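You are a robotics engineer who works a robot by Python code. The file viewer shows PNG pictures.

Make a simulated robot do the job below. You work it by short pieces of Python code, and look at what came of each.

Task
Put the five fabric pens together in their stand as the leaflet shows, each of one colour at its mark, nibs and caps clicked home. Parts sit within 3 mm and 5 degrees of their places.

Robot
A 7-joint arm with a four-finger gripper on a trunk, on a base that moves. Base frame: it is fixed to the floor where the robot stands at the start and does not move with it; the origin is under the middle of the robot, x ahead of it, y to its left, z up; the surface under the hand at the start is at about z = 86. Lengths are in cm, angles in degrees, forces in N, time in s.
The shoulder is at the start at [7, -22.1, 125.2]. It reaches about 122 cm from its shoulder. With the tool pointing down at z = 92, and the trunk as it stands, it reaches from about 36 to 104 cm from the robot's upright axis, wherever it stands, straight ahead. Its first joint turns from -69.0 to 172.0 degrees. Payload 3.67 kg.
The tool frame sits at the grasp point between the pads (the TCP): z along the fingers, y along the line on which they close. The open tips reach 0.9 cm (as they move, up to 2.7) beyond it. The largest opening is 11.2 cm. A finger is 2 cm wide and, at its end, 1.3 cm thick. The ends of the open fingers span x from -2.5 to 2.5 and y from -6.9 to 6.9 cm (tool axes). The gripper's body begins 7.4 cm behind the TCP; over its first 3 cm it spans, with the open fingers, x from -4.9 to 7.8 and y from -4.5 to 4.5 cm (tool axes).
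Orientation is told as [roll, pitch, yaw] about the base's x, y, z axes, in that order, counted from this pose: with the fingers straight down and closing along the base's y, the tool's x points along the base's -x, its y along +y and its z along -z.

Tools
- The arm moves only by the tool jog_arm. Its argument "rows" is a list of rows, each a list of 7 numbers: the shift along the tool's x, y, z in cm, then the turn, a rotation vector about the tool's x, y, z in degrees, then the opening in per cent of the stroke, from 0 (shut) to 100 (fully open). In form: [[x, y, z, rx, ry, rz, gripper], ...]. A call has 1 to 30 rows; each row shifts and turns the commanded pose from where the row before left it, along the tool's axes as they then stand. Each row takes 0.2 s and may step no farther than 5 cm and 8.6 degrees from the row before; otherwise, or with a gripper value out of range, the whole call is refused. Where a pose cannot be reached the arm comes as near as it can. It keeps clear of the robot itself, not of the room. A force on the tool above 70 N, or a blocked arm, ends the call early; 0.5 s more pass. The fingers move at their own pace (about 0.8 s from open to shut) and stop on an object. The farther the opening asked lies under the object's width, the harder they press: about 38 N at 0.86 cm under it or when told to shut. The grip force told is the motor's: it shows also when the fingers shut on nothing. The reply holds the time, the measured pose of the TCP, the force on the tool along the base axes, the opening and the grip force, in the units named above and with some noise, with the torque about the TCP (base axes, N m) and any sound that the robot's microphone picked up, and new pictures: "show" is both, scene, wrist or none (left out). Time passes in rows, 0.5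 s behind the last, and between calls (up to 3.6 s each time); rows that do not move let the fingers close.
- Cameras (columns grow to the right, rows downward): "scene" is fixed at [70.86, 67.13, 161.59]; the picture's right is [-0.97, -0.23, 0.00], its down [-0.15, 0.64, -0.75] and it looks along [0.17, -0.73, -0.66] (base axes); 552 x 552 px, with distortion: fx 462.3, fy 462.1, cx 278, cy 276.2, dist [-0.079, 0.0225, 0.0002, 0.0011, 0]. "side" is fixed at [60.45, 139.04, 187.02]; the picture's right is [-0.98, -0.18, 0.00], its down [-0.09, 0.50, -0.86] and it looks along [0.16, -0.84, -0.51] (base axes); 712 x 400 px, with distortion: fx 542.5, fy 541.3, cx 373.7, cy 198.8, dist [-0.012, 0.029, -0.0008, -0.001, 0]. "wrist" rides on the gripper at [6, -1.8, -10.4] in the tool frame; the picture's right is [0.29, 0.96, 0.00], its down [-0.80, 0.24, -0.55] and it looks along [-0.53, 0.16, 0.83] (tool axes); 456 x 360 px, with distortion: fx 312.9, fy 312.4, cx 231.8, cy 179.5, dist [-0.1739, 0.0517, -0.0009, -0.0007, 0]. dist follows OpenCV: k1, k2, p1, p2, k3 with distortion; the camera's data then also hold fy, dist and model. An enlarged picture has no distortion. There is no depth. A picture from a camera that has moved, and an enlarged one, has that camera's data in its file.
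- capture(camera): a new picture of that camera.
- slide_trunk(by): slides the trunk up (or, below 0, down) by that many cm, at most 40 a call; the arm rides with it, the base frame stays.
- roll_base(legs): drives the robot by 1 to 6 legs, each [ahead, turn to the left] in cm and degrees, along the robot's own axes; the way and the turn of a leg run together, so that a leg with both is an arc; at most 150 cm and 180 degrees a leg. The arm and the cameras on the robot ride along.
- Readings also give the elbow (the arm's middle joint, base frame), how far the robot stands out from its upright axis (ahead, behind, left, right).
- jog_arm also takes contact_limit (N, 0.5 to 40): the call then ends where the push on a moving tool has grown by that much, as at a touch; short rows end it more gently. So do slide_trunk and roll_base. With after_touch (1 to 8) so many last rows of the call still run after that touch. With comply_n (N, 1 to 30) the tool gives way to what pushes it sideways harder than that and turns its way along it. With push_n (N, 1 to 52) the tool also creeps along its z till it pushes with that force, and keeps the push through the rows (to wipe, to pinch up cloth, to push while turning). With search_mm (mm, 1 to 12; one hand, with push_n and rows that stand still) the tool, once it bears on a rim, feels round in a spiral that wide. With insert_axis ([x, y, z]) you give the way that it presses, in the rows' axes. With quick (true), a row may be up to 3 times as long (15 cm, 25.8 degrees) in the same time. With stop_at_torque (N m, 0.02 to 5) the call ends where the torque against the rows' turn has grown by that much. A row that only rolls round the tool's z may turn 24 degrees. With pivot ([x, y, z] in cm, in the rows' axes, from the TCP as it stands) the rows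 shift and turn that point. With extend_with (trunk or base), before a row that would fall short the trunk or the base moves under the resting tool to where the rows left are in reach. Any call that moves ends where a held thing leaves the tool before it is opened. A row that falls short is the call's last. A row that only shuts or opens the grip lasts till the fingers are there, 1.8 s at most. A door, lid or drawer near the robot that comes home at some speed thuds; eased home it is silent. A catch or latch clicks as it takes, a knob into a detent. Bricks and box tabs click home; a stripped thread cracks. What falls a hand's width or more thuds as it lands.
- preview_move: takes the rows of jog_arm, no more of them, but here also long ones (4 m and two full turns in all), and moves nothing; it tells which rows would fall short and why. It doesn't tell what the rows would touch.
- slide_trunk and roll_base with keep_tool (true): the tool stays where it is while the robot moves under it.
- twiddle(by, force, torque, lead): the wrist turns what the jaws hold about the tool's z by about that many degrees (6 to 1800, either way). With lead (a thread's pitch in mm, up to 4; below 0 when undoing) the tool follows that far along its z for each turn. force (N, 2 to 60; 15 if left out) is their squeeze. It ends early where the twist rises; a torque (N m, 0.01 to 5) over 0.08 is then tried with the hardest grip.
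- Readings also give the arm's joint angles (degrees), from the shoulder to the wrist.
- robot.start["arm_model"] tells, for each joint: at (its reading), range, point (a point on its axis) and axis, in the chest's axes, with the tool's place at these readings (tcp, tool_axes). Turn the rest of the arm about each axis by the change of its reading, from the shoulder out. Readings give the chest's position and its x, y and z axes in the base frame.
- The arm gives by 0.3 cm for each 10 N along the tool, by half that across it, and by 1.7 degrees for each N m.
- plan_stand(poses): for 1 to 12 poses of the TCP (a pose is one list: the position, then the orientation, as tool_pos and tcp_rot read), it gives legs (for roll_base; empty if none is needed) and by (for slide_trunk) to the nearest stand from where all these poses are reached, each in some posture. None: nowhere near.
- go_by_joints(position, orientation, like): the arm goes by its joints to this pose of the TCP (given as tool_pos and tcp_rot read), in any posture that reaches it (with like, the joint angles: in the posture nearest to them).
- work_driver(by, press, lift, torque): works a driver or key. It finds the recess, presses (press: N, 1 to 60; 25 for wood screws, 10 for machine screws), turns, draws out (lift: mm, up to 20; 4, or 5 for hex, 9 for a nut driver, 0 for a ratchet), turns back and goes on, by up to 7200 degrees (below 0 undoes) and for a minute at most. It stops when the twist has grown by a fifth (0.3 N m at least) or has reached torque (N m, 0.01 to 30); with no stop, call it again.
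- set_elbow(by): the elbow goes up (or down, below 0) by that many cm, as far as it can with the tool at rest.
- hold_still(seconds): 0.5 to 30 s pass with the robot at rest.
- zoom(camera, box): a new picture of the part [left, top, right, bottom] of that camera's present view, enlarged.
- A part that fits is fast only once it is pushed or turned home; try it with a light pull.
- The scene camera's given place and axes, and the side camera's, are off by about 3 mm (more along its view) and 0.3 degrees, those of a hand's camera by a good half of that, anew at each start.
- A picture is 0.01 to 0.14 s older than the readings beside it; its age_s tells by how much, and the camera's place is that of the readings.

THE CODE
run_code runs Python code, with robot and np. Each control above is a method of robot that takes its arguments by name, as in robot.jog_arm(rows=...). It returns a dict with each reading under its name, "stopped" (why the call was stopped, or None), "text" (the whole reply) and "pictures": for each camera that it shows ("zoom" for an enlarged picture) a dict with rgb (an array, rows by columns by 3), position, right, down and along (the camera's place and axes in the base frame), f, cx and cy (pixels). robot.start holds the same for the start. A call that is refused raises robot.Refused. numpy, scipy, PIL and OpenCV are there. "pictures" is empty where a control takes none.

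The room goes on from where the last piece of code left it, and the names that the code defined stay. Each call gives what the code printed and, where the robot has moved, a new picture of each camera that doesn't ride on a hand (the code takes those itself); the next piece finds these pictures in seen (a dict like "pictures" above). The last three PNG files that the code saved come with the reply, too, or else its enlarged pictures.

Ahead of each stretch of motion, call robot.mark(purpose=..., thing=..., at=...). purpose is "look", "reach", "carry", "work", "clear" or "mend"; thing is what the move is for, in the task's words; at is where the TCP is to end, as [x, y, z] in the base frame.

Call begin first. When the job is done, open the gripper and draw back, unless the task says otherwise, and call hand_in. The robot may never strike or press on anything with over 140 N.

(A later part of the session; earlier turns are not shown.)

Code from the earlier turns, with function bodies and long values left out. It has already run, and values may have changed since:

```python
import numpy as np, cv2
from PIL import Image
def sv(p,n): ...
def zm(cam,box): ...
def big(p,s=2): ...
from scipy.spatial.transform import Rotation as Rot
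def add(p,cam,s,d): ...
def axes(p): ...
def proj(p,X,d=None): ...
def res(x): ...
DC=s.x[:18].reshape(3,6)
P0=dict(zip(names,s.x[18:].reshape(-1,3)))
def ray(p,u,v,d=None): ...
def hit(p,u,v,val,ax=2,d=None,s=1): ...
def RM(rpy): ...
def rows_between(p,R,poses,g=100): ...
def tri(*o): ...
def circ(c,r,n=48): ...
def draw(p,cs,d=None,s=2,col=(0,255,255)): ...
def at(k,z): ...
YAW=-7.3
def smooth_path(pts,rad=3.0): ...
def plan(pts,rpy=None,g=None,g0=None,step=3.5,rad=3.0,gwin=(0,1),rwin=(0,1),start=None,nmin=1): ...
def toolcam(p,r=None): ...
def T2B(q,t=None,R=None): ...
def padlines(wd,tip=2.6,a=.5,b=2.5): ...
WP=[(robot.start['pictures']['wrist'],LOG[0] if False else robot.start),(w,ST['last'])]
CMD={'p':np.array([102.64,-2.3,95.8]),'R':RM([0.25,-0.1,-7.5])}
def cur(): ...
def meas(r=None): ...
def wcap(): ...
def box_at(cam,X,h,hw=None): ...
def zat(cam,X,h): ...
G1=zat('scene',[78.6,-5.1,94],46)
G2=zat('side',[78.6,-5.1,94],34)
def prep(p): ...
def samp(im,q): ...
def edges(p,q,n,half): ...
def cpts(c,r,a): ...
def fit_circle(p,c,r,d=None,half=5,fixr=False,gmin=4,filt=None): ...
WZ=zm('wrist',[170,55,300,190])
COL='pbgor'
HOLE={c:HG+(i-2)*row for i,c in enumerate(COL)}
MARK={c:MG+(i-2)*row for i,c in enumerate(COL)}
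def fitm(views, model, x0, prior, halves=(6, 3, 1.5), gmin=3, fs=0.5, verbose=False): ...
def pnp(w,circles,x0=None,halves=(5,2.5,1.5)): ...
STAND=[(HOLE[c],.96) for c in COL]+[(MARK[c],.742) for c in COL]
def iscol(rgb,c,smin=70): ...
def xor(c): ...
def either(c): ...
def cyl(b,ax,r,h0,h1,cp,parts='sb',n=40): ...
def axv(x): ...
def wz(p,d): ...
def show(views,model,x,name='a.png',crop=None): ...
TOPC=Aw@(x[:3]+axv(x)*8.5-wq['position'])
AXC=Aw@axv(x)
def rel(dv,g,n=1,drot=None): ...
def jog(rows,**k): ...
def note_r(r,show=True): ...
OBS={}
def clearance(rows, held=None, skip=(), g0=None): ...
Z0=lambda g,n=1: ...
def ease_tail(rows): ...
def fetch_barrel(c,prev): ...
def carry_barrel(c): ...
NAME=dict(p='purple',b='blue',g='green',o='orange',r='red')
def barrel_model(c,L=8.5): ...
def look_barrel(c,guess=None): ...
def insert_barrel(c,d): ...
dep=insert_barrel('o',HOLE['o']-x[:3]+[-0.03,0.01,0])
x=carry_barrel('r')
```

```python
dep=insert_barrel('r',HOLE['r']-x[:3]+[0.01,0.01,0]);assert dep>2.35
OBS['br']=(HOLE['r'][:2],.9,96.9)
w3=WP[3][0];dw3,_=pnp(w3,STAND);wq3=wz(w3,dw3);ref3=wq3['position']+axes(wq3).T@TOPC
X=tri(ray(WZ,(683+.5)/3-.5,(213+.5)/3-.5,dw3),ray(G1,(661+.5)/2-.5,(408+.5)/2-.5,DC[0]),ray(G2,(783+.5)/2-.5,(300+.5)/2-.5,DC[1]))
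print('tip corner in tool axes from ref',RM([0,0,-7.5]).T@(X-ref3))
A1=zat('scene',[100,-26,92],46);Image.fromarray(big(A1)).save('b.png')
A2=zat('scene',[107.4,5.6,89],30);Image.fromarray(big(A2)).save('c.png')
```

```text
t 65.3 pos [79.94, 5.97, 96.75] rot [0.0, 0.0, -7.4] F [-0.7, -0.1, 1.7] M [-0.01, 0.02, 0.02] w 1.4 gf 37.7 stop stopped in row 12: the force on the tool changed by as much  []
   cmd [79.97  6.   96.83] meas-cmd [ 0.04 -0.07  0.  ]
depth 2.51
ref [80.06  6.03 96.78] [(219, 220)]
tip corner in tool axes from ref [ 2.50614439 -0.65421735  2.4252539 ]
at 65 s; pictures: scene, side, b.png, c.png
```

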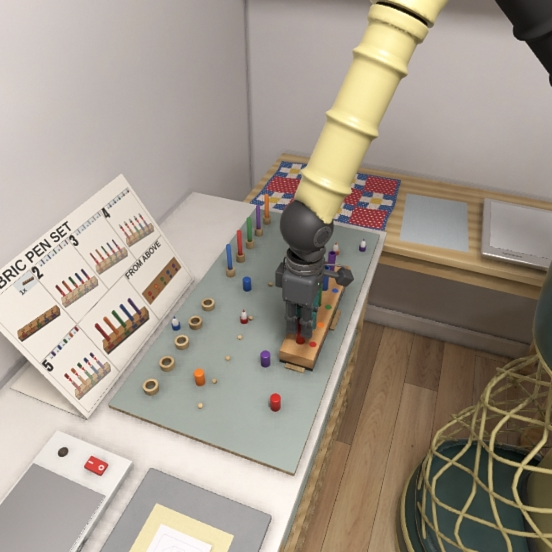

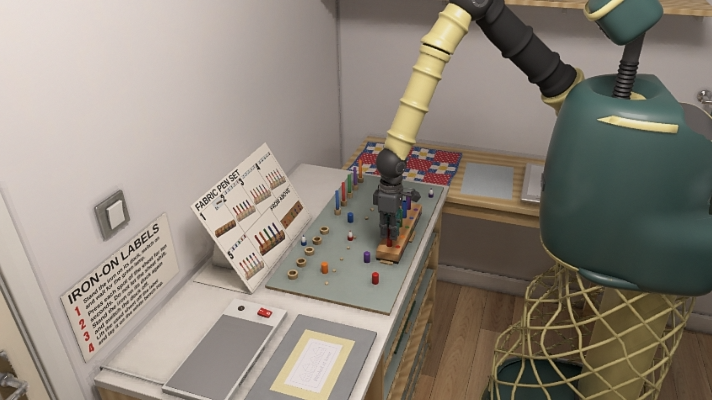

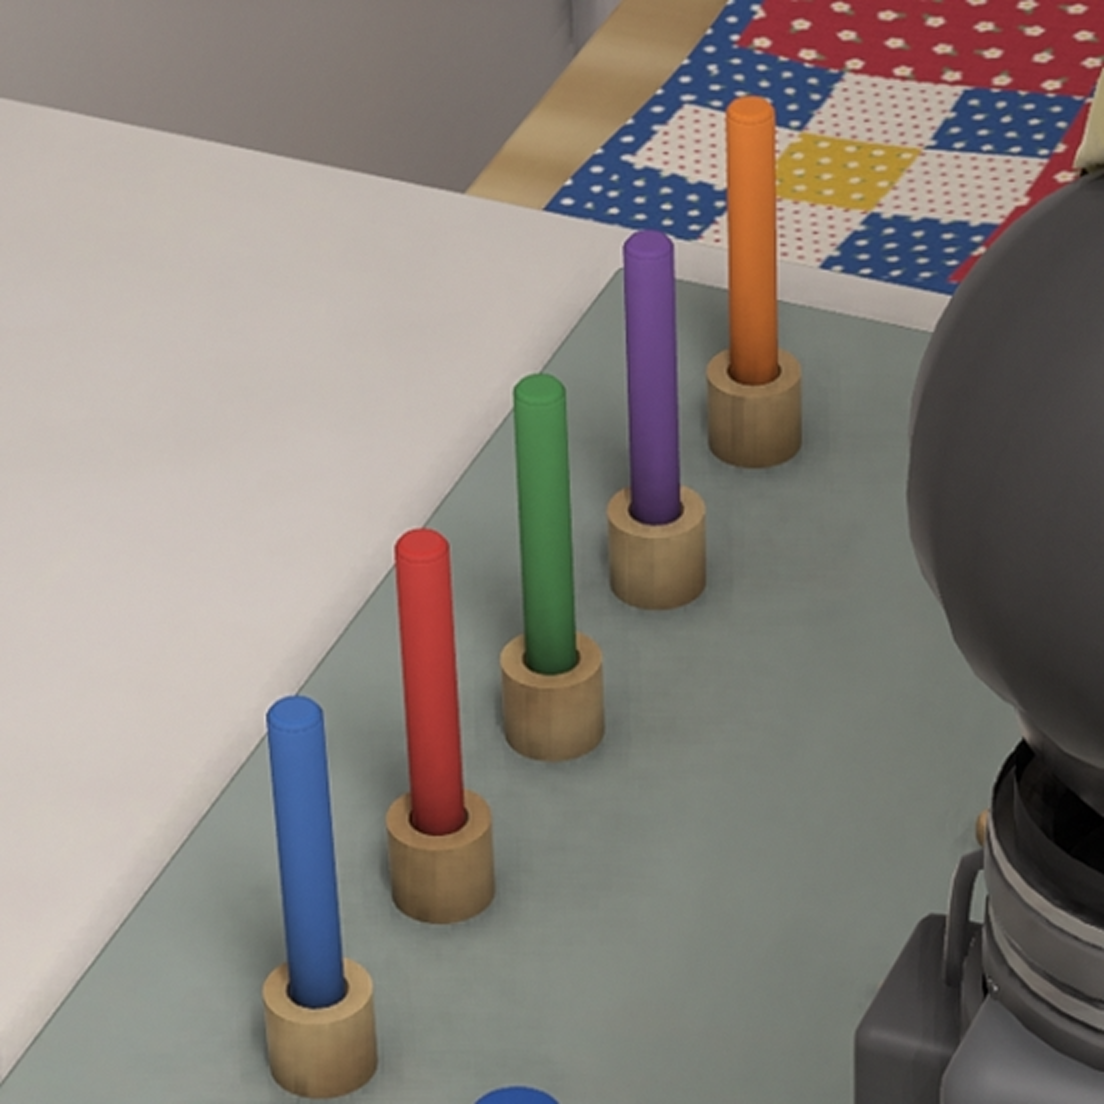

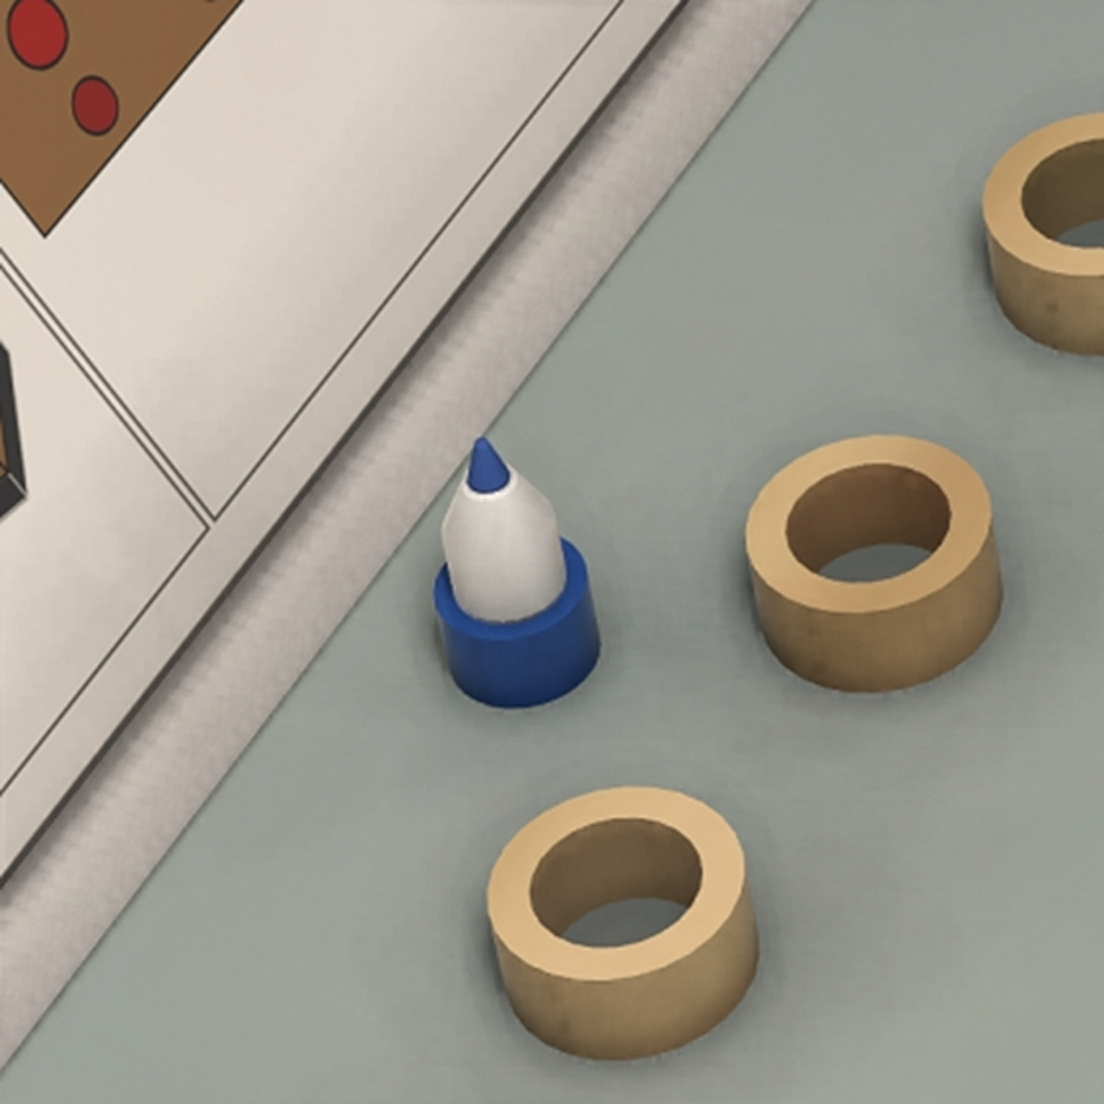

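```python
CMD['p']=np.array([80.03,6.02,96.8]);CMD['R']=RM([0.02,0.05,-7.38])
for i,c in enumerate('brgpo'):
    P0['f'+c]=np.array([101.25,-14.08,96.41])+i*np.array([-0.77,-5.957,0]);OBS['f'+c]=(P0['f'+c][:2],.55,96.45)
TX=RM([0,0,YAW])[:,0]
def fetch_refill(c,prev,skip,zup=102.5,rel_g=30):
    B=P0['f'+c]-1.5*TX+[-0.05,0,0];p,_=cur()
    robot.mark(purpose='clear',thing=prev,at=[float(p[0]),float(p[1]),zup])
    jog(Z0(rel_g))
    robot.mark(purpose='reach',thing=NAME[c]+' refill',at=[float(B[0]),float(B[1]),97.8])
    rows=ease_tail(plan([[p[0],p[1],zup],[B[0],B[1],102.5],[B[0],B[1],97.8]],g=28,g0=rel_g,rad=[2.0,3.0]))+Z0(24)+Z0(0)
    assert clearance(rows,skip=('f'+c,)+skip)>0.3
    r=jog(rows);assert not r['stopped']
    return r
r=fetch_refill('b','red barrel',('br',))
w=wcap();Image.fromarray(big(w,3)).save('a.png')
G=zat('scene',P0['fb']-[0,0,2],40);Image.fromarray(big(G)).save('b.png')
```

```text
t 65.8 pos [79.95, 5.95, 96.72] rot [0.0, 0.1, -7.4] F [0.0, -0.2, -0.1] M [-0.01, -0.03, -0.03] w 3.37 gf 0.1 stop  [('mean force', [0.21, 0.3, 0.72])]
   cmd [80.03  6.02 96.8 ] meas-cmd [-0.01 -0.11  0.  ]
   clear [('bo', np.float64(1.55)), ('fr', np.float64(2.47)), ('cp', np.float64(3.96))]
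t 70.4 pos [102.62, -14.32, 97.78] rot [0.2, 0.0, -7.3] F [0.2, 1.0, 0.2] M [-0.01, -0.02, -0.02] w 1.09 gf 37.9 stop  [('mean force', [-0.11, 0.13, 0.01])]
   cmd [102.69 -14.27  97.8 ] meas-cmd [ 0.   -0.09  0.06]
at 70 s; pictures: scene, side, a.png, b.png
```

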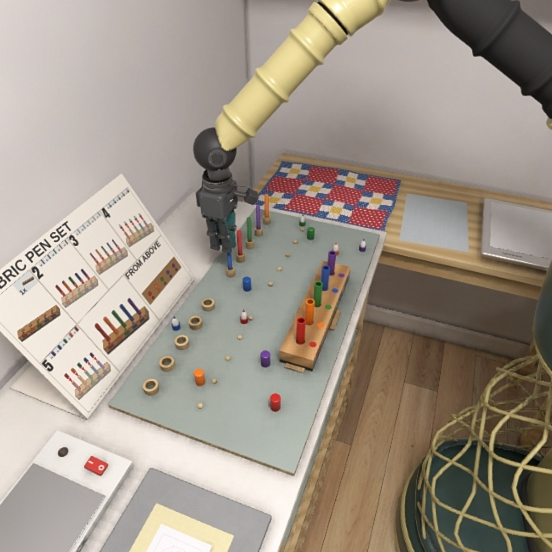

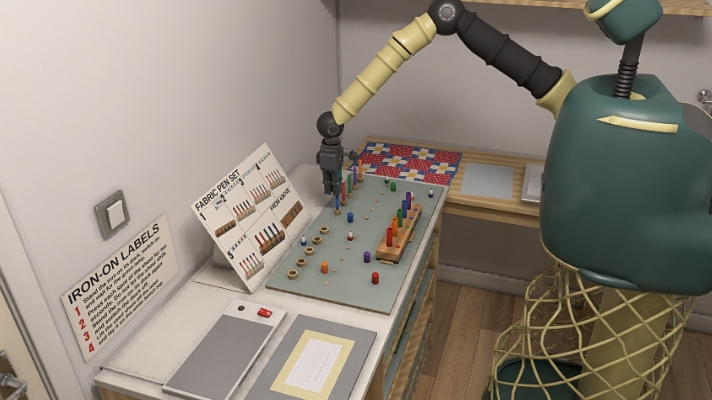

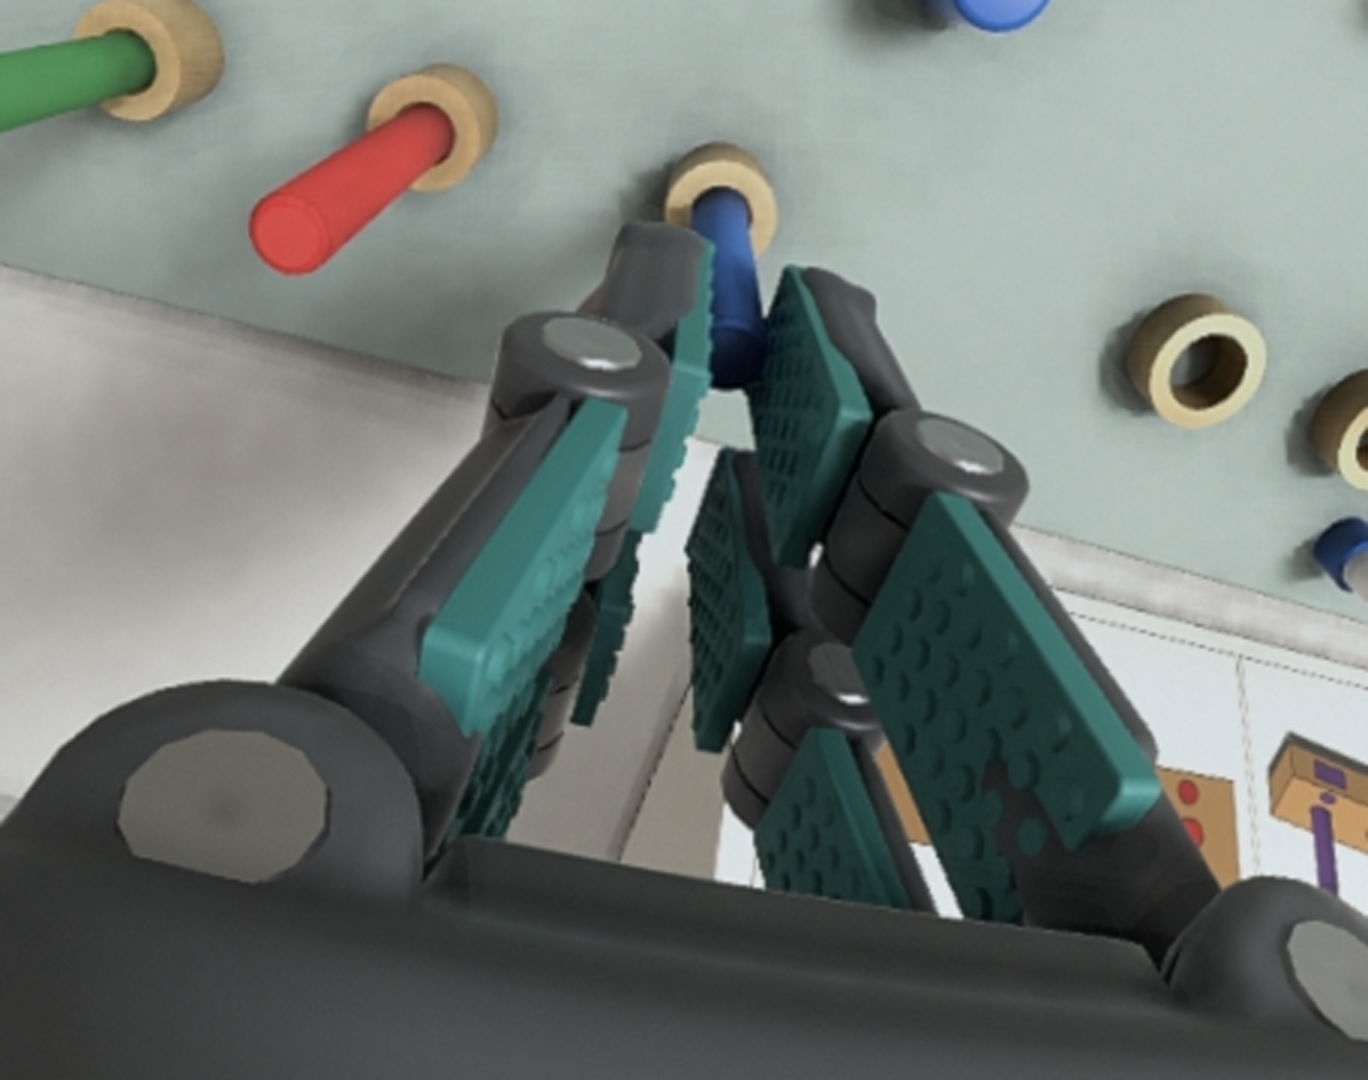

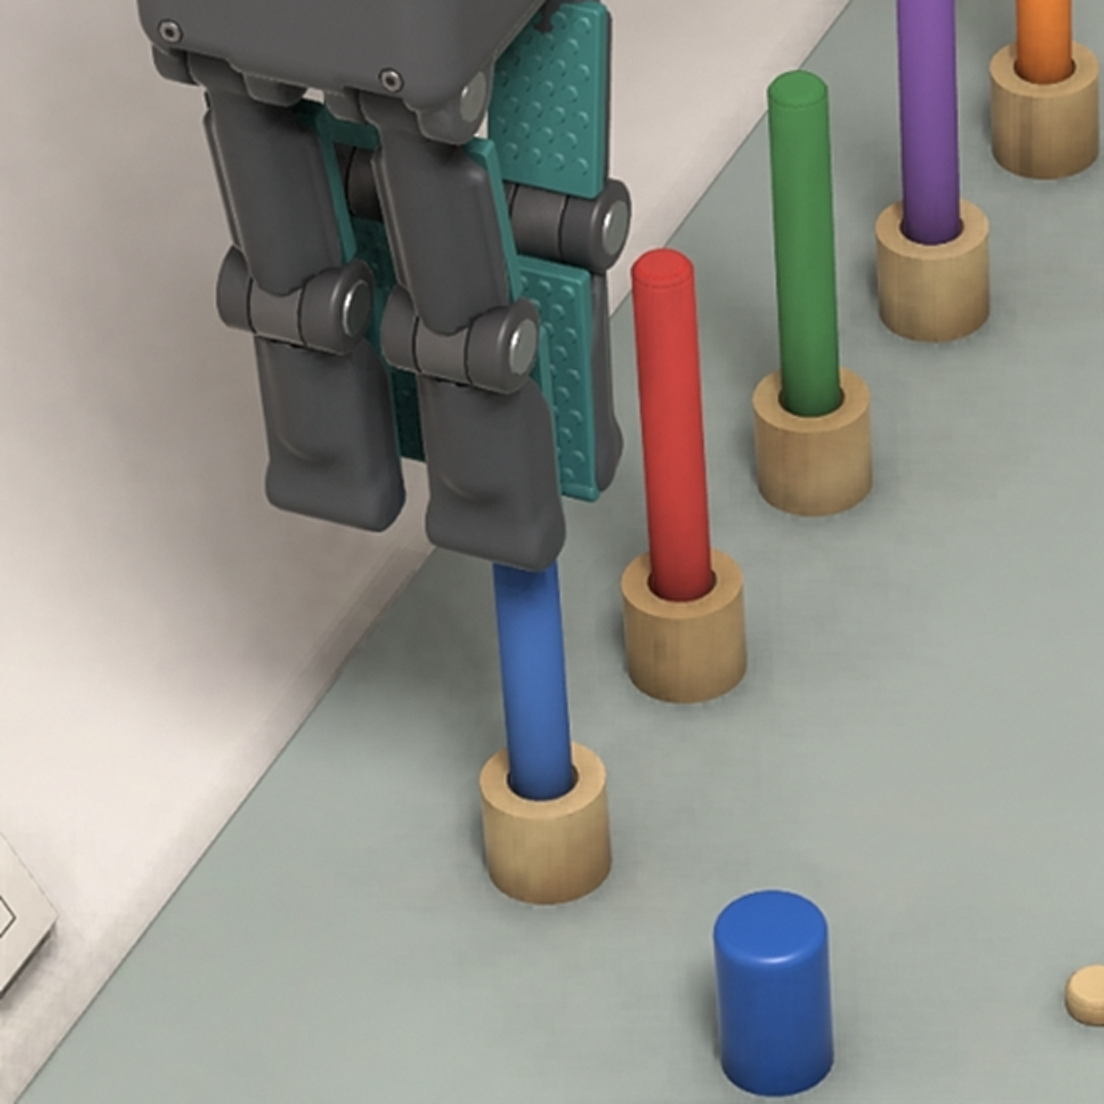

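```python
def seated_model(c):
    base=HOLE[c]-[0,0,1.3]
    def m(x,i,cp):
        ax=x[:3]-base;ax=ax/np.linalg.norm(ax)
        return [(q,None) for q in cyl(x[:3],ax,.895,-3.5,0,cp,'st')+cyl(x[:3],ax,x[3],-1,0,cp,'t')]
    return m
TOP={}
G1=zat('scene',[78.6,-5.1,95],50);G2=zat('side',[78.6,-5.1,95],34)
for c in COL:
    v=[(G1,DC[0]),(G2,DC[1])]
    x,cnt,sd=fitm(v,seated_model(c),[*HOLE[c][:2],96.86,.6],[.2,.2,.03,.02],halves=(5,3,1.5));TOP[c]=x[:3];print(c,x.round(2),(x[:2]-HOLE[c][:2]).round(2),cnt,sd.round(3))
Image.fromarray(big(G1)).save('b.png')
def carry_refill(c):
    p,_=cur();H=TOP[c]-1.5*TX
    robot.mark(purpose='carry',thing=NAME[c]+' refill',at=[float(H[0]),float(H[1]),99.5])
    rows=ease_tail(plan([[p[0],p[1],104],[H[0]+9,(H[1]*2+p[1])/3,109.5],[H[0],H[1],109.5],[H[0],H[1],108.0]],g=0,rad=[3.5,6,1.4]))+Z0(0,2)
    assert clearance(rows,held=(1.5,.55,10.5),skip=('f'+c,'Hf'+c,'b'+c))>0.8
    r=jog(rows);assert not r['stopped'] and r['grip_width']>.9
carry_refill('b')
w=wcap();Image.fromarray(big(w,3)).save('a.png')
```

```text
p [ 77.26 -16.19  96.87   0.61] [0.07 0.06] [(177, 177), (159, 161)] [0.003 0.017 0.012 0.003]
b [ 77.87 -10.65  96.89   0.62] [-0.03  0.02] [(189, 193), (190, 191)] [0.003 0.015 0.011 0.003]
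g [78.6  -5.1  96.91  0.62] [-0.03 -0.  ] [(178, 182), (178, 178)] [0.003 0.013 0.011 0.003]
o [79.33  0.54 96.88  0.62] [-0.02  0.07] [(175, 182), (181, 181)] [0.003 0.012 0.01  0.003]
r [80.08  6.08 96.88  0.62] [0.02 0.04] [(175, 177), (159, 161)] [0.003 0.011 0.01  0.002]
   clear [('fr', np.float64(3.15)), ('cb', np.float64(3.51)), ('bg', np.float64(4.15))]
t 73.7 pos [79.24, -10.84, 107.81] rot [0.1, 0.1, -7.3] F [0.3, -0.4, -0.8] M [0.03, 0.02, -0.01] w 1.09 gf 37.8 stop  [('mean force', [0.07, 0.14, 0.02])]
   cmd [ 79.36 -10.84 108.  ] meas-cmd [-0.05 -0.04 -0.11]
at 74 s; pictures: scene, side, b.png, a.png
```

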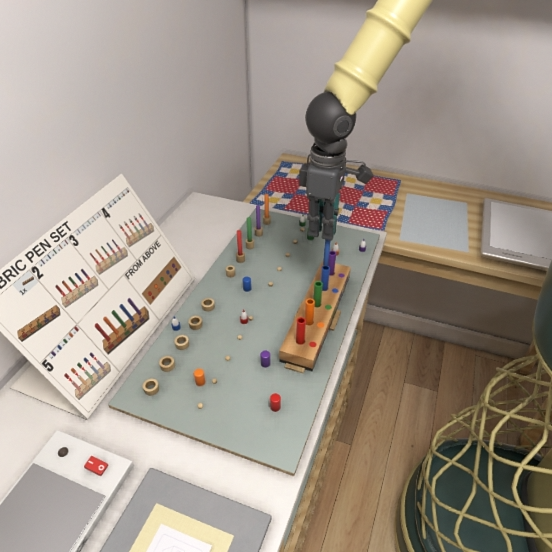

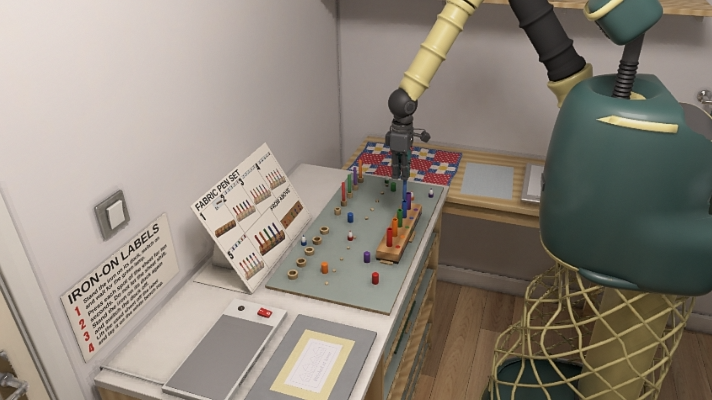

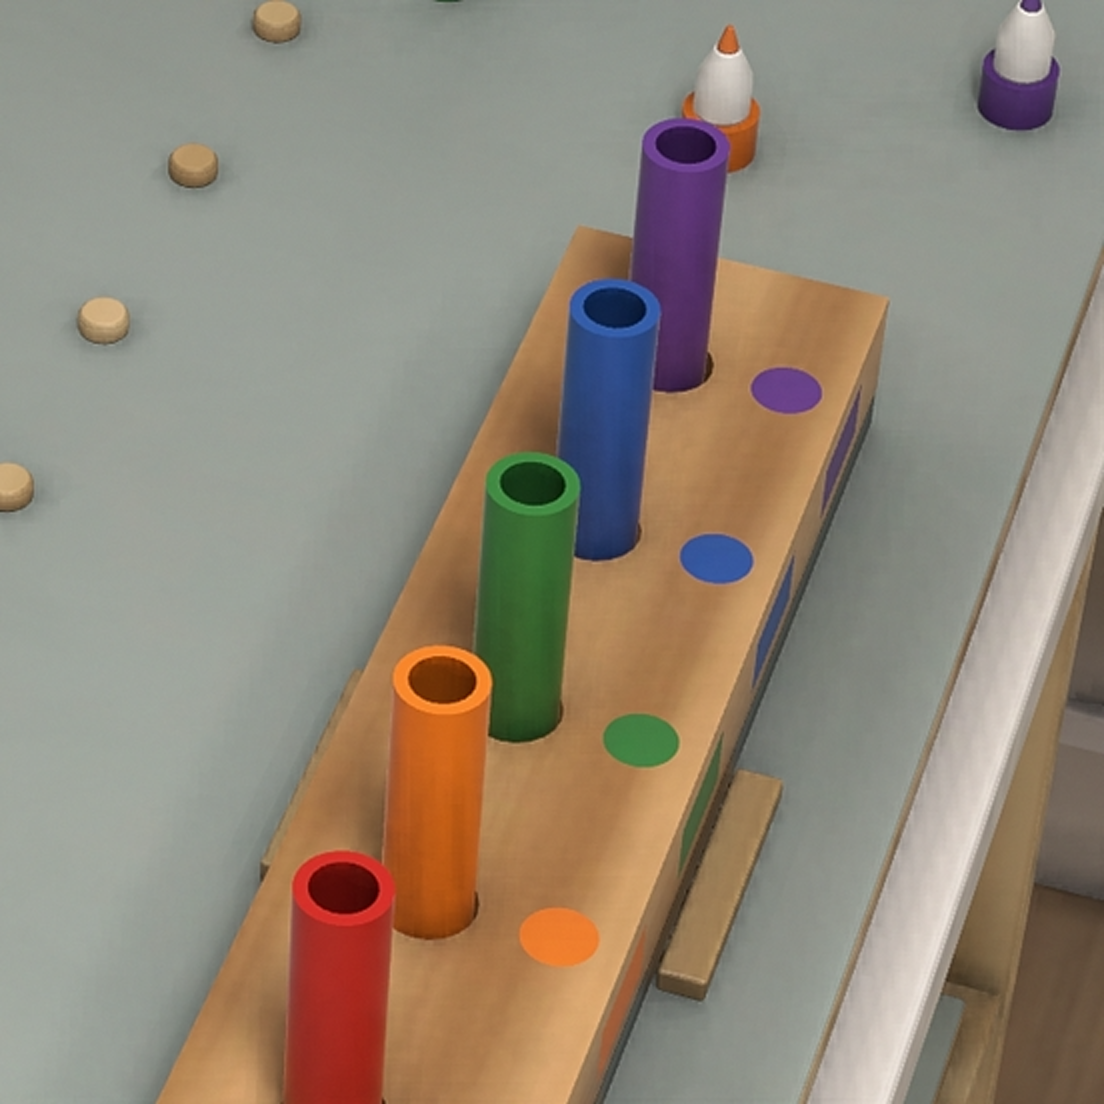

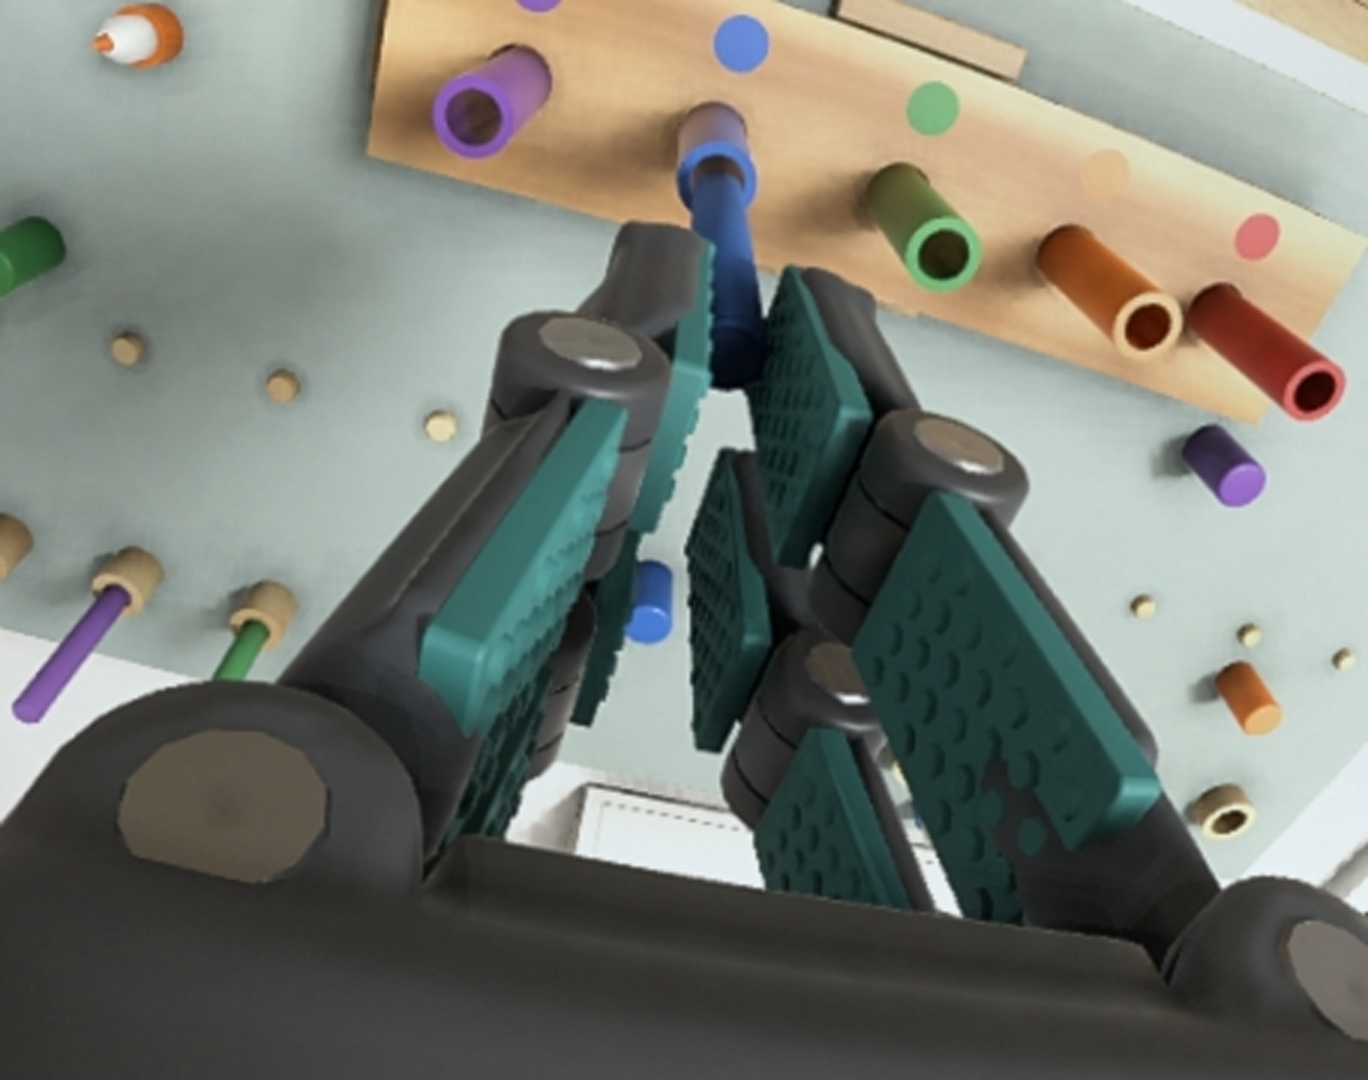

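```python
def stand_circles(done=()):
    return [(MARK[c],.742) for c in COL]+[(TOP[c],.895) for c in COL if c not in done]
def refill_model(c):
    def m(x,i,cp):
        b=x[:3];ax=axv(x);t=x[6:9];up=np.array([0,0,1.])
        o=cyl(b,ax,x[5],0.1,5.5 if i else 4.5,cp,'s')+cyl(b+ax*0.06,ax,x[5]-.02,0,1,cp,'b',24)
        o+=cyl(t,up,.895,-2,0,cp,'st',30)+cyl(t,up,.615,-1,0,cp,'t',30)
        return [(q,None) for q in o]
    return m
def look_refill(c):
    w=wcap();dw,cn=pnp(w,stand_circles());wq=wz(w,dw)
    ref=wq['position']+axes(wq).T@TOPC;ax=axes(wq).T@AXC;b=ref+1.5*TX-10.4*ax
    WZ=zm('wrist',[195,25,290,125]);G1=zat('scene',b+[0,0,1.5],40);G2=zat('side',b+[0,0,1.5],30)
    views=[(WZ,dw),(G1,DC[0]),(G2,DC[1])]
    x,cnt,sd=fitm(views,refill_model(c),[*b,0,0,.535,*TOP[c]],[.2,.2,.2,1,1,.005,.06,.06,.02],halves=(7,4,2,1.5))
    print('dw',dw.round(2),cn,'ref',ref.round(2),'pred',b.round(2),'fit',x.round(2),cnt,'to mouth',(x[6:9]-x[:3]).round(3))
    show(views,refill_model(c),x);return x,ref
x,ref=look_refill('b')
```

```text
dw [-0.07  0.09  0.27 -0.18 -0.36 -0.16] [(415, 415)] ref [ 79.34 -10.78 108.13] pred [ 77.86 -10.67  97.73] fit [ 77.99 -10.62  97.71   0.03  -0.01   0.55  77.87 -10.65  96.88] [(108, 117), (184, 186), (201, 208)] to mouth [-0.114 -0.024 -0.825]
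at 74 s; pictures: a.png
```

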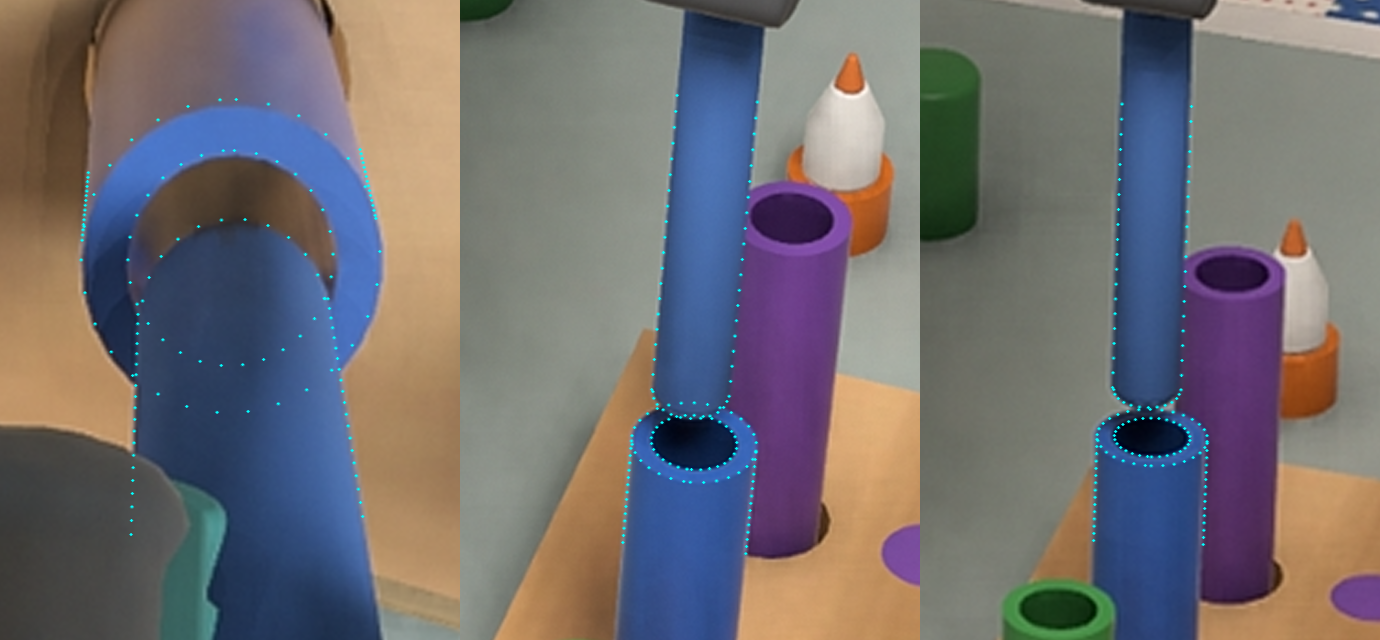

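```python
def insert_refill(c,x,ref,zend=99.5):
    d=x[6:9]-x[:3];h=-d[2];tot=ref[2]-zend
    ax=axv(x);rot=np.array([x[4],-x[3],0.])*(1 if np.hypot(x[3],x[4])>.5 else 0)  # stand the refill upright
    # turning about the tool point swings the lower end: allow for it
    sw=np.cross(np.radians(rot),x[:3]-ref)
    rows=rel([d[0]-sw[0],d[1]-sw[1],-0.1],0,1,drot=rot)+rel([0,0,-(h+.2)],0,3)
    Rn=cur()[1]@Rot.from_rotvec(rows[0][3:6],degrees=True).as_matrix()
    rest=tot-.1-(h+.2)
    dn=lambda a,n:[[float(v) for v in (*(Rn.T@np.array([0,0,-a/n])),0,0,0,0)] for _ in range(n)]
    rows=rows[:1]+dn(h+.2,3)+dn(rest-.5,14)+dn(.5,2)
    r=jog(rows,contact_limit=4)
    w=wcap();dw,cn=pnp(w,stand_circles((c,)));wq=wz(w,dw);ref2=wq['position']+axes(wq).T@TOPC;print('ref',ref2.round(2),cn)
    return ref2
ref2=insert_refill('b',x,ref)
G1=zat('scene',TOP['b'],30);Image.fromarray(big(G1)).save('b.png')
```

```text
t 78.5 pos [79.26, -10.88, 99.39] rot [0.1, 0.1, -7.3] F [-0.8, 0.5, 0.8] M [-0.03, -0.01, -0.01] w 1.09 gf 37.9 stop stopped in row 20: the force on the tool changed by as much  []
   cmd [ 79.25 -10.87  99.47] meas-cmd [ 0.08 -0.05  0.  ]
ref [ 79.23 -10.87  99.5 ] [(275, 277)]
at 79 s; pictures: scene, side, b.png
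```

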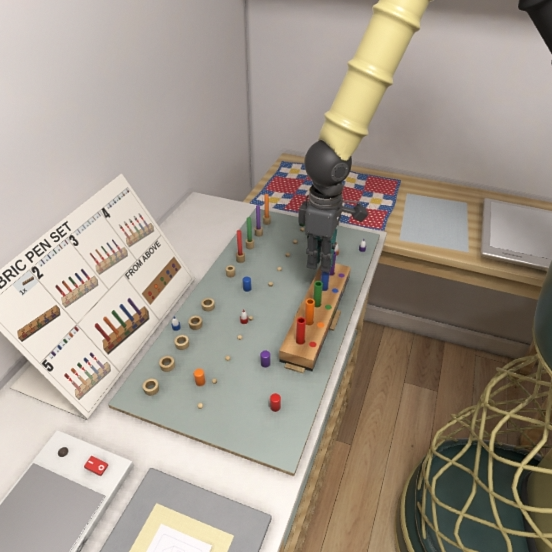

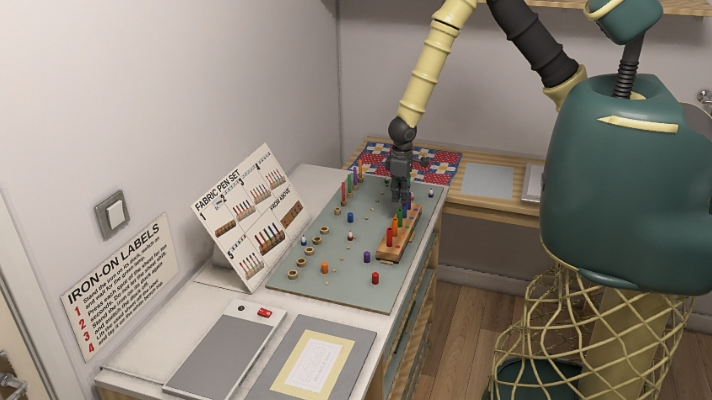

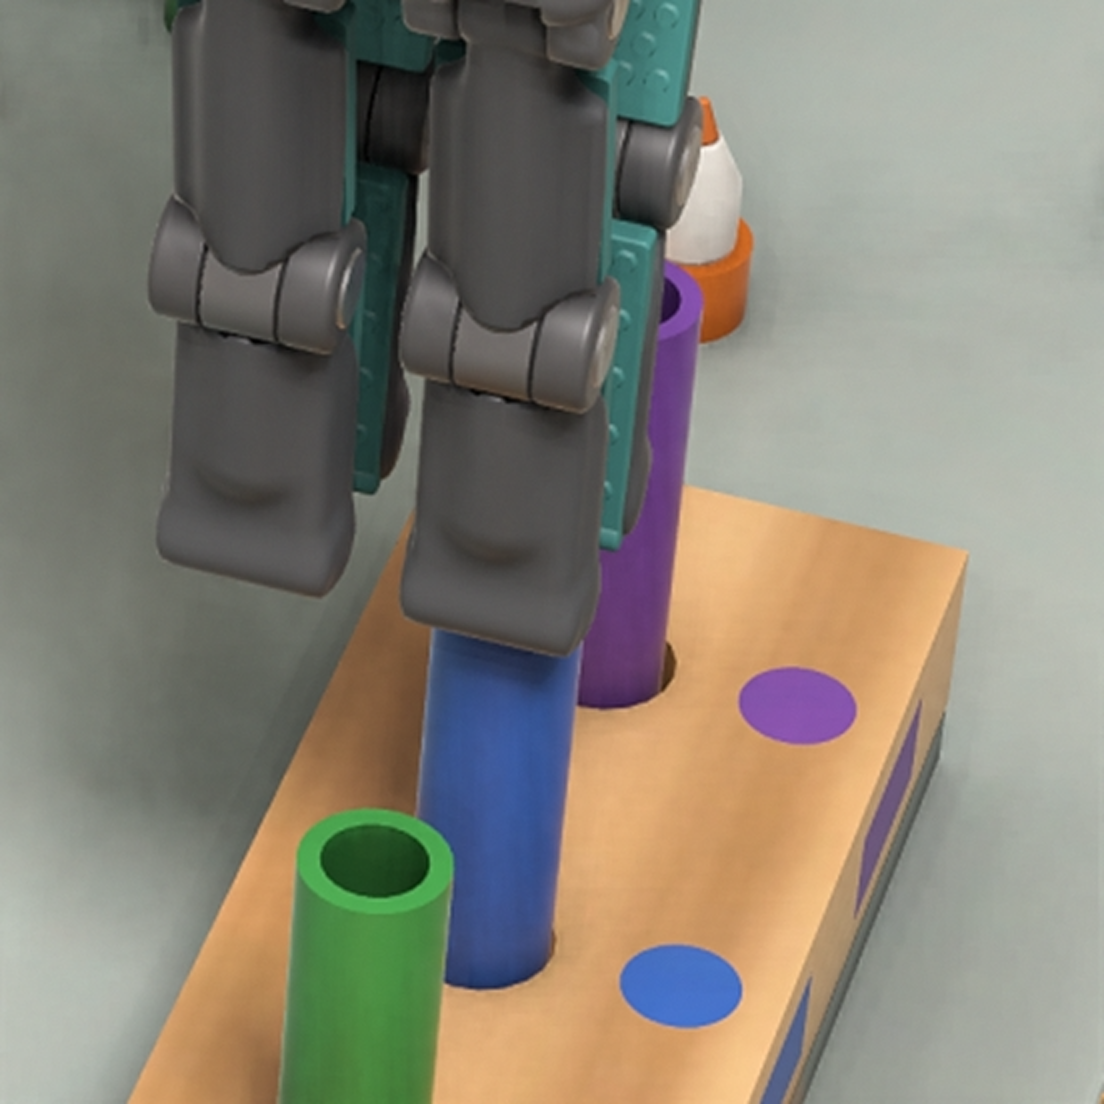

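```python
def fetch_refill(c,prev,skip,zup=103,rel_g=24):
    B=P0['f'+c]-1.5*TX+[-0.0,0,0];p,_=cur()
    robot.mark(purpose='clear',thing=prev,at=[float(p[0]),float(p[1]),zup])
    jog(Z0(rel_g))
    robot.mark(purpose='reach',thing=NAME[c]+' refill',at=[float(B[0]),float(B[1]),97.9])
    rows=ease_tail(plan([[p[0],p[1],zup],[B[0],B[1],102.5],[B[0],B[1],97.9]],g=26,g0=rel_g,rad=[2.2,3.0]))+Z0(26)+Z0(0)
    assert clearance(rows,skip=('f'+c,)+skip)>0.3
    r=jog(rows);assert not r['stopped'] and .95<r['grip_width']<1.2
    return r
CMD['p'][2]=99.45
OBS['fb']=(TOP['b'][:2],.55,98.1)
fetch_refill('r','blue refill',('fb','bb'))
G1=zat('scene',TOP['b'],30);G2=zat('side',TOP['b'],24)
def prot_model(x,i,cp):
    up=np.array([0,0,1.]);t=x[:3];f=np.array([x[3],x[4],x[5]])
    return [(q,None) for q in cyl(t,up,.895,-2,0,cp,'st',30)+cyl(f,up,.55,-.6,-.08,cp,'s',12)+cyl(f,up,.5,-.6,0,cp,'k',24)]
v=[(G1,DC[0]),(G2,DC[1])]
x,cnt,sd=fitm(v,prot_model,[*TOP['b'],*TOP['b'][:2],97.7],[.1,.1,.02,.1,.1,.3],halves=(8,4,2,1.5));print(x.round(2),cnt);show(v,prot_model,x,'b.png')
carry_refill('r');x,ref=look_refill('r')
```

```text
t 79.1 pos [79.23, -10.83, 99.37] rot [0.0, 0.3, -7.3] F [0.2, -1.0, -0.8] M [0.0, 0.0, 0.0] w 2.68 gf 0.0 stop  [('mean force', [0.24, 0.08, 0.7])]
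   cmd [ 79.25 -10.87  99.45] meas-cmd [ 0.05 -0.    0.  ]
   clear [('bp', np.float64(1.9)), ('bg', np.float64(1.99)), ('fg', np.float64(2.6))]
t 82.8 pos [102.0, -20.4, 97.54] rot [-0.3, 0.2, -7.4] F [-0.7, 1.3, 0.6] M [0.01, 0.01, -0.04] w 1.12 gf 37.2 stop  [('mean force', [-0.2, 0.03, -0.35])]
   cmd [101.97 -20.23  97.9 ] meas-cmd [ 0.1  -0.21 -0.28]
[ 77.85 -10.67  96.9   77.82 -10.63  97.9 ] [(124, 124), (134, 135)]
   clear [('bo', np.float64(3.09)), ('fg', np.float64(3.22)), ('Hfb', np.float64(3.71))]
t 86.7 pos [81.54, 5.97, 107.62] rot [0.0, 0.1, -7.4] F [-0.4, -1.1, -1.1] M [0.0, -0.03, 0.01] w 1.12 gf 37.5 stop  [('mean force', [-0.15, -0.24, 0.37])]
   cmd [ 81.57   5.89 108.  ] meas-cmd [ 0.04  0.04 -0.3 ]
dw [ 0.09  0.09  0.17 -0.04 -0.1  -0.17] [(183, 183)] ref [ 81.52   6.   107.88] pred [80.02  6.13 97.48] fit [80.05  6.28 97.55 -0.38 -0.82  0.55 80.09  6.08 96.88] [(156, 167), (149, 154), (157, 160)] to mouth [ 0.034 -0.204 -0.674]
at 87 s; pictures: scene, side, b.png, a.png
```

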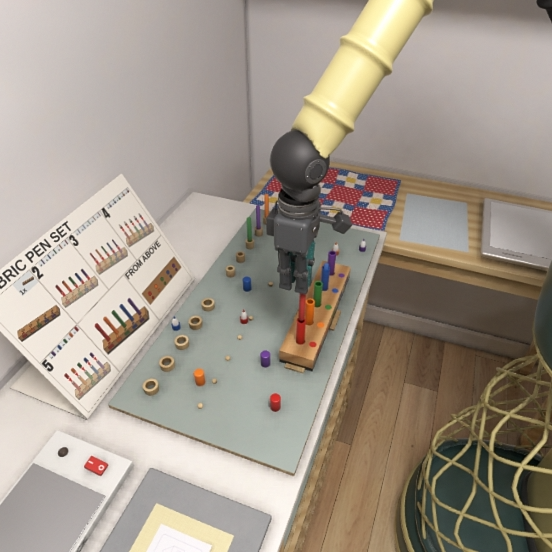

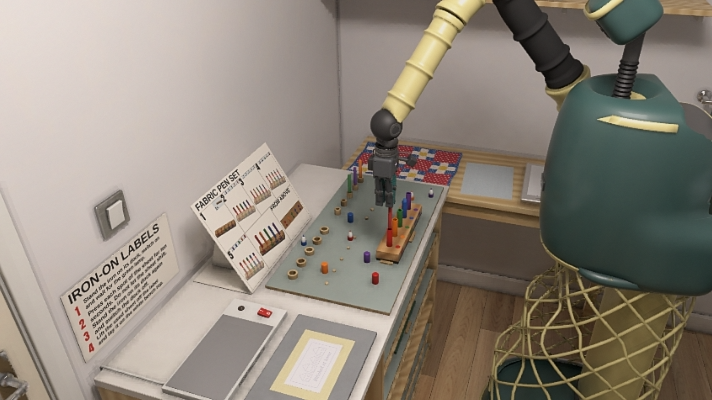

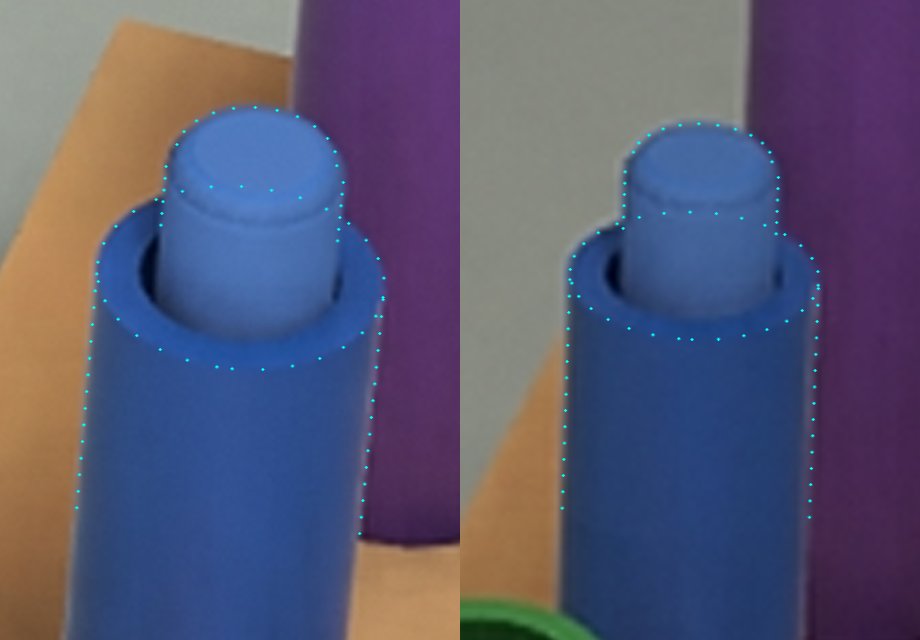

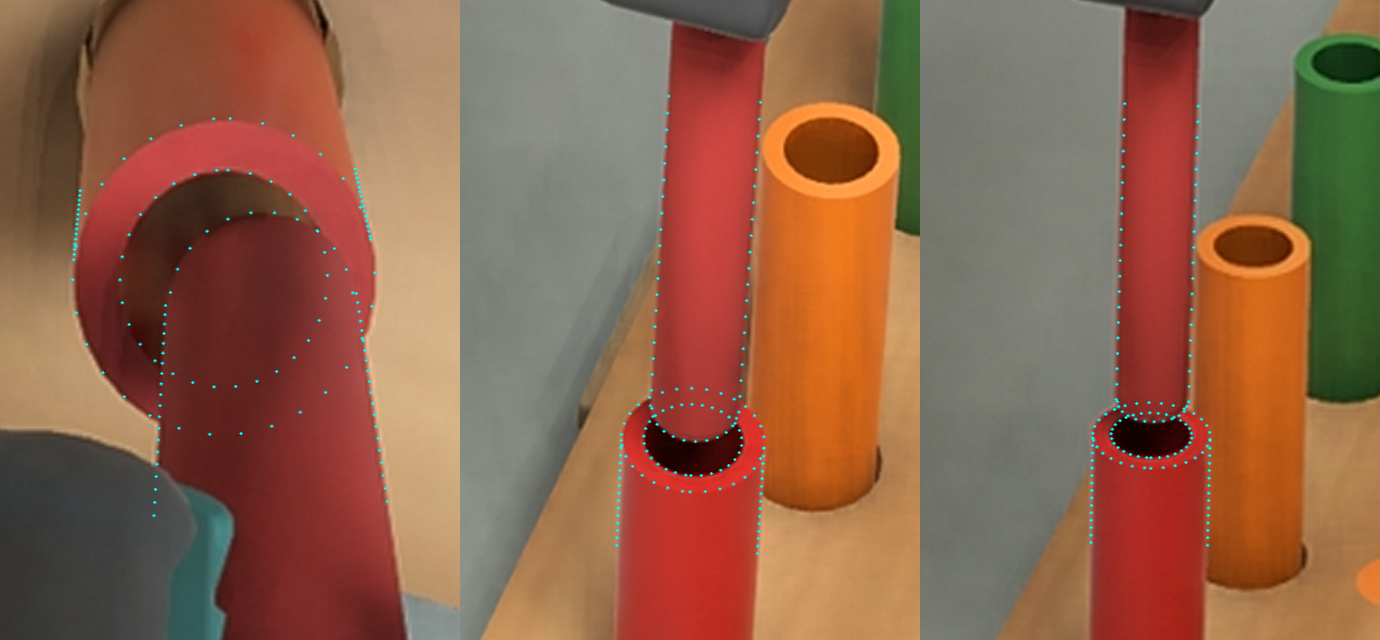

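```python
def do_refill_insert(c,x,ref):
    CMD['p']=ref.copy()
    ref2=insert_refill(c,x,ref,zend=99.62);assert ref2[2]<99.9
    OBS['f'+c]=(TOP[c][:2],.55,98.1)
do_refill_insert('r',x,ref)
fetch_refill('g','red refill',('fr','br'))
carry_refill('g');x,ref=look_refill('g')
```

```text
t 91.0 pos [81.55, 5.75, 99.73] rot [-0.9, 0.2, -7.4] F [0.0, -0.7, -0.2] M [0.01, -0.01, 0.06] w 1.12 gf 37.4 stop  []
   cmd [81.62  5.94 99.62] meas-cmd [-0.   -0.23  0.19]
ref [81.65  5.87 99.66] [(136, 136)]
t 91.6 pos [81.57, 5.77, 99.67] rot [-0.9, 0.2, -7.4] F [-0.2, -0.3, 0.3] M [0.03, 0.01, 0.01] w 2.68 gf 0.0 stop  [('mean force', [0.24, 0.35, 0.14])]
   cmd [81.62  5.94 99.62] meas-cmd [ 0.02 -0.21  0.13]
   clear [('bo', np.float64(1.91)), ('fp', np.float64(2.6)), ('bg', np.float64(3.73))]
t 96.3 pos [101.07, -26.3, 97.89] rot [-0.2, -0.1, -7.2] F [0.0, -0.1, 1.3] M [-0.06, 0.01, 0.0] w 1.14 gf 37.7 stop  [('mean force', [-0.1, 0.03, 0.08])]
   cmd [101.2  -26.18  97.9 ] meas-cmd [-0.06 -0.16  0.07]
   clear [('fp', np.float64(3.22)), ('bb', np.float64(3.38)), ('fb', np.float64(3.73))]
t 100.0 pos [80.07, -5.43, 107.99] rot [-0.2, -0.1, -7.2] F [0.8, -0.6, 0.1] M [0.0, 0.0, -0.02] w 1.14 gf 37.9 stop  [('mean force', [0.52, 0.14, -0.17])]
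   cmd [ 80.08  -5.29 108.  ] meas-cmd [ 0.06 -0.18  0.07]
dw [ 0.02  0.12  0.21 -0.21 -0.22 -0.19] [(347, 352)] ref [ 80.01  -5.25 108.1 ] pred [78.54 -5.16 97.7 ] fit [78.64 -5.18 97.4  -0.49  2.21  0.55 78.6  -5.1  96.9 ] [(82, 92), (179, 182), (187, 193)] to mouth [-0.039  0.072 -0.499]
at 100 s; pictures: scene, side, a.png
```

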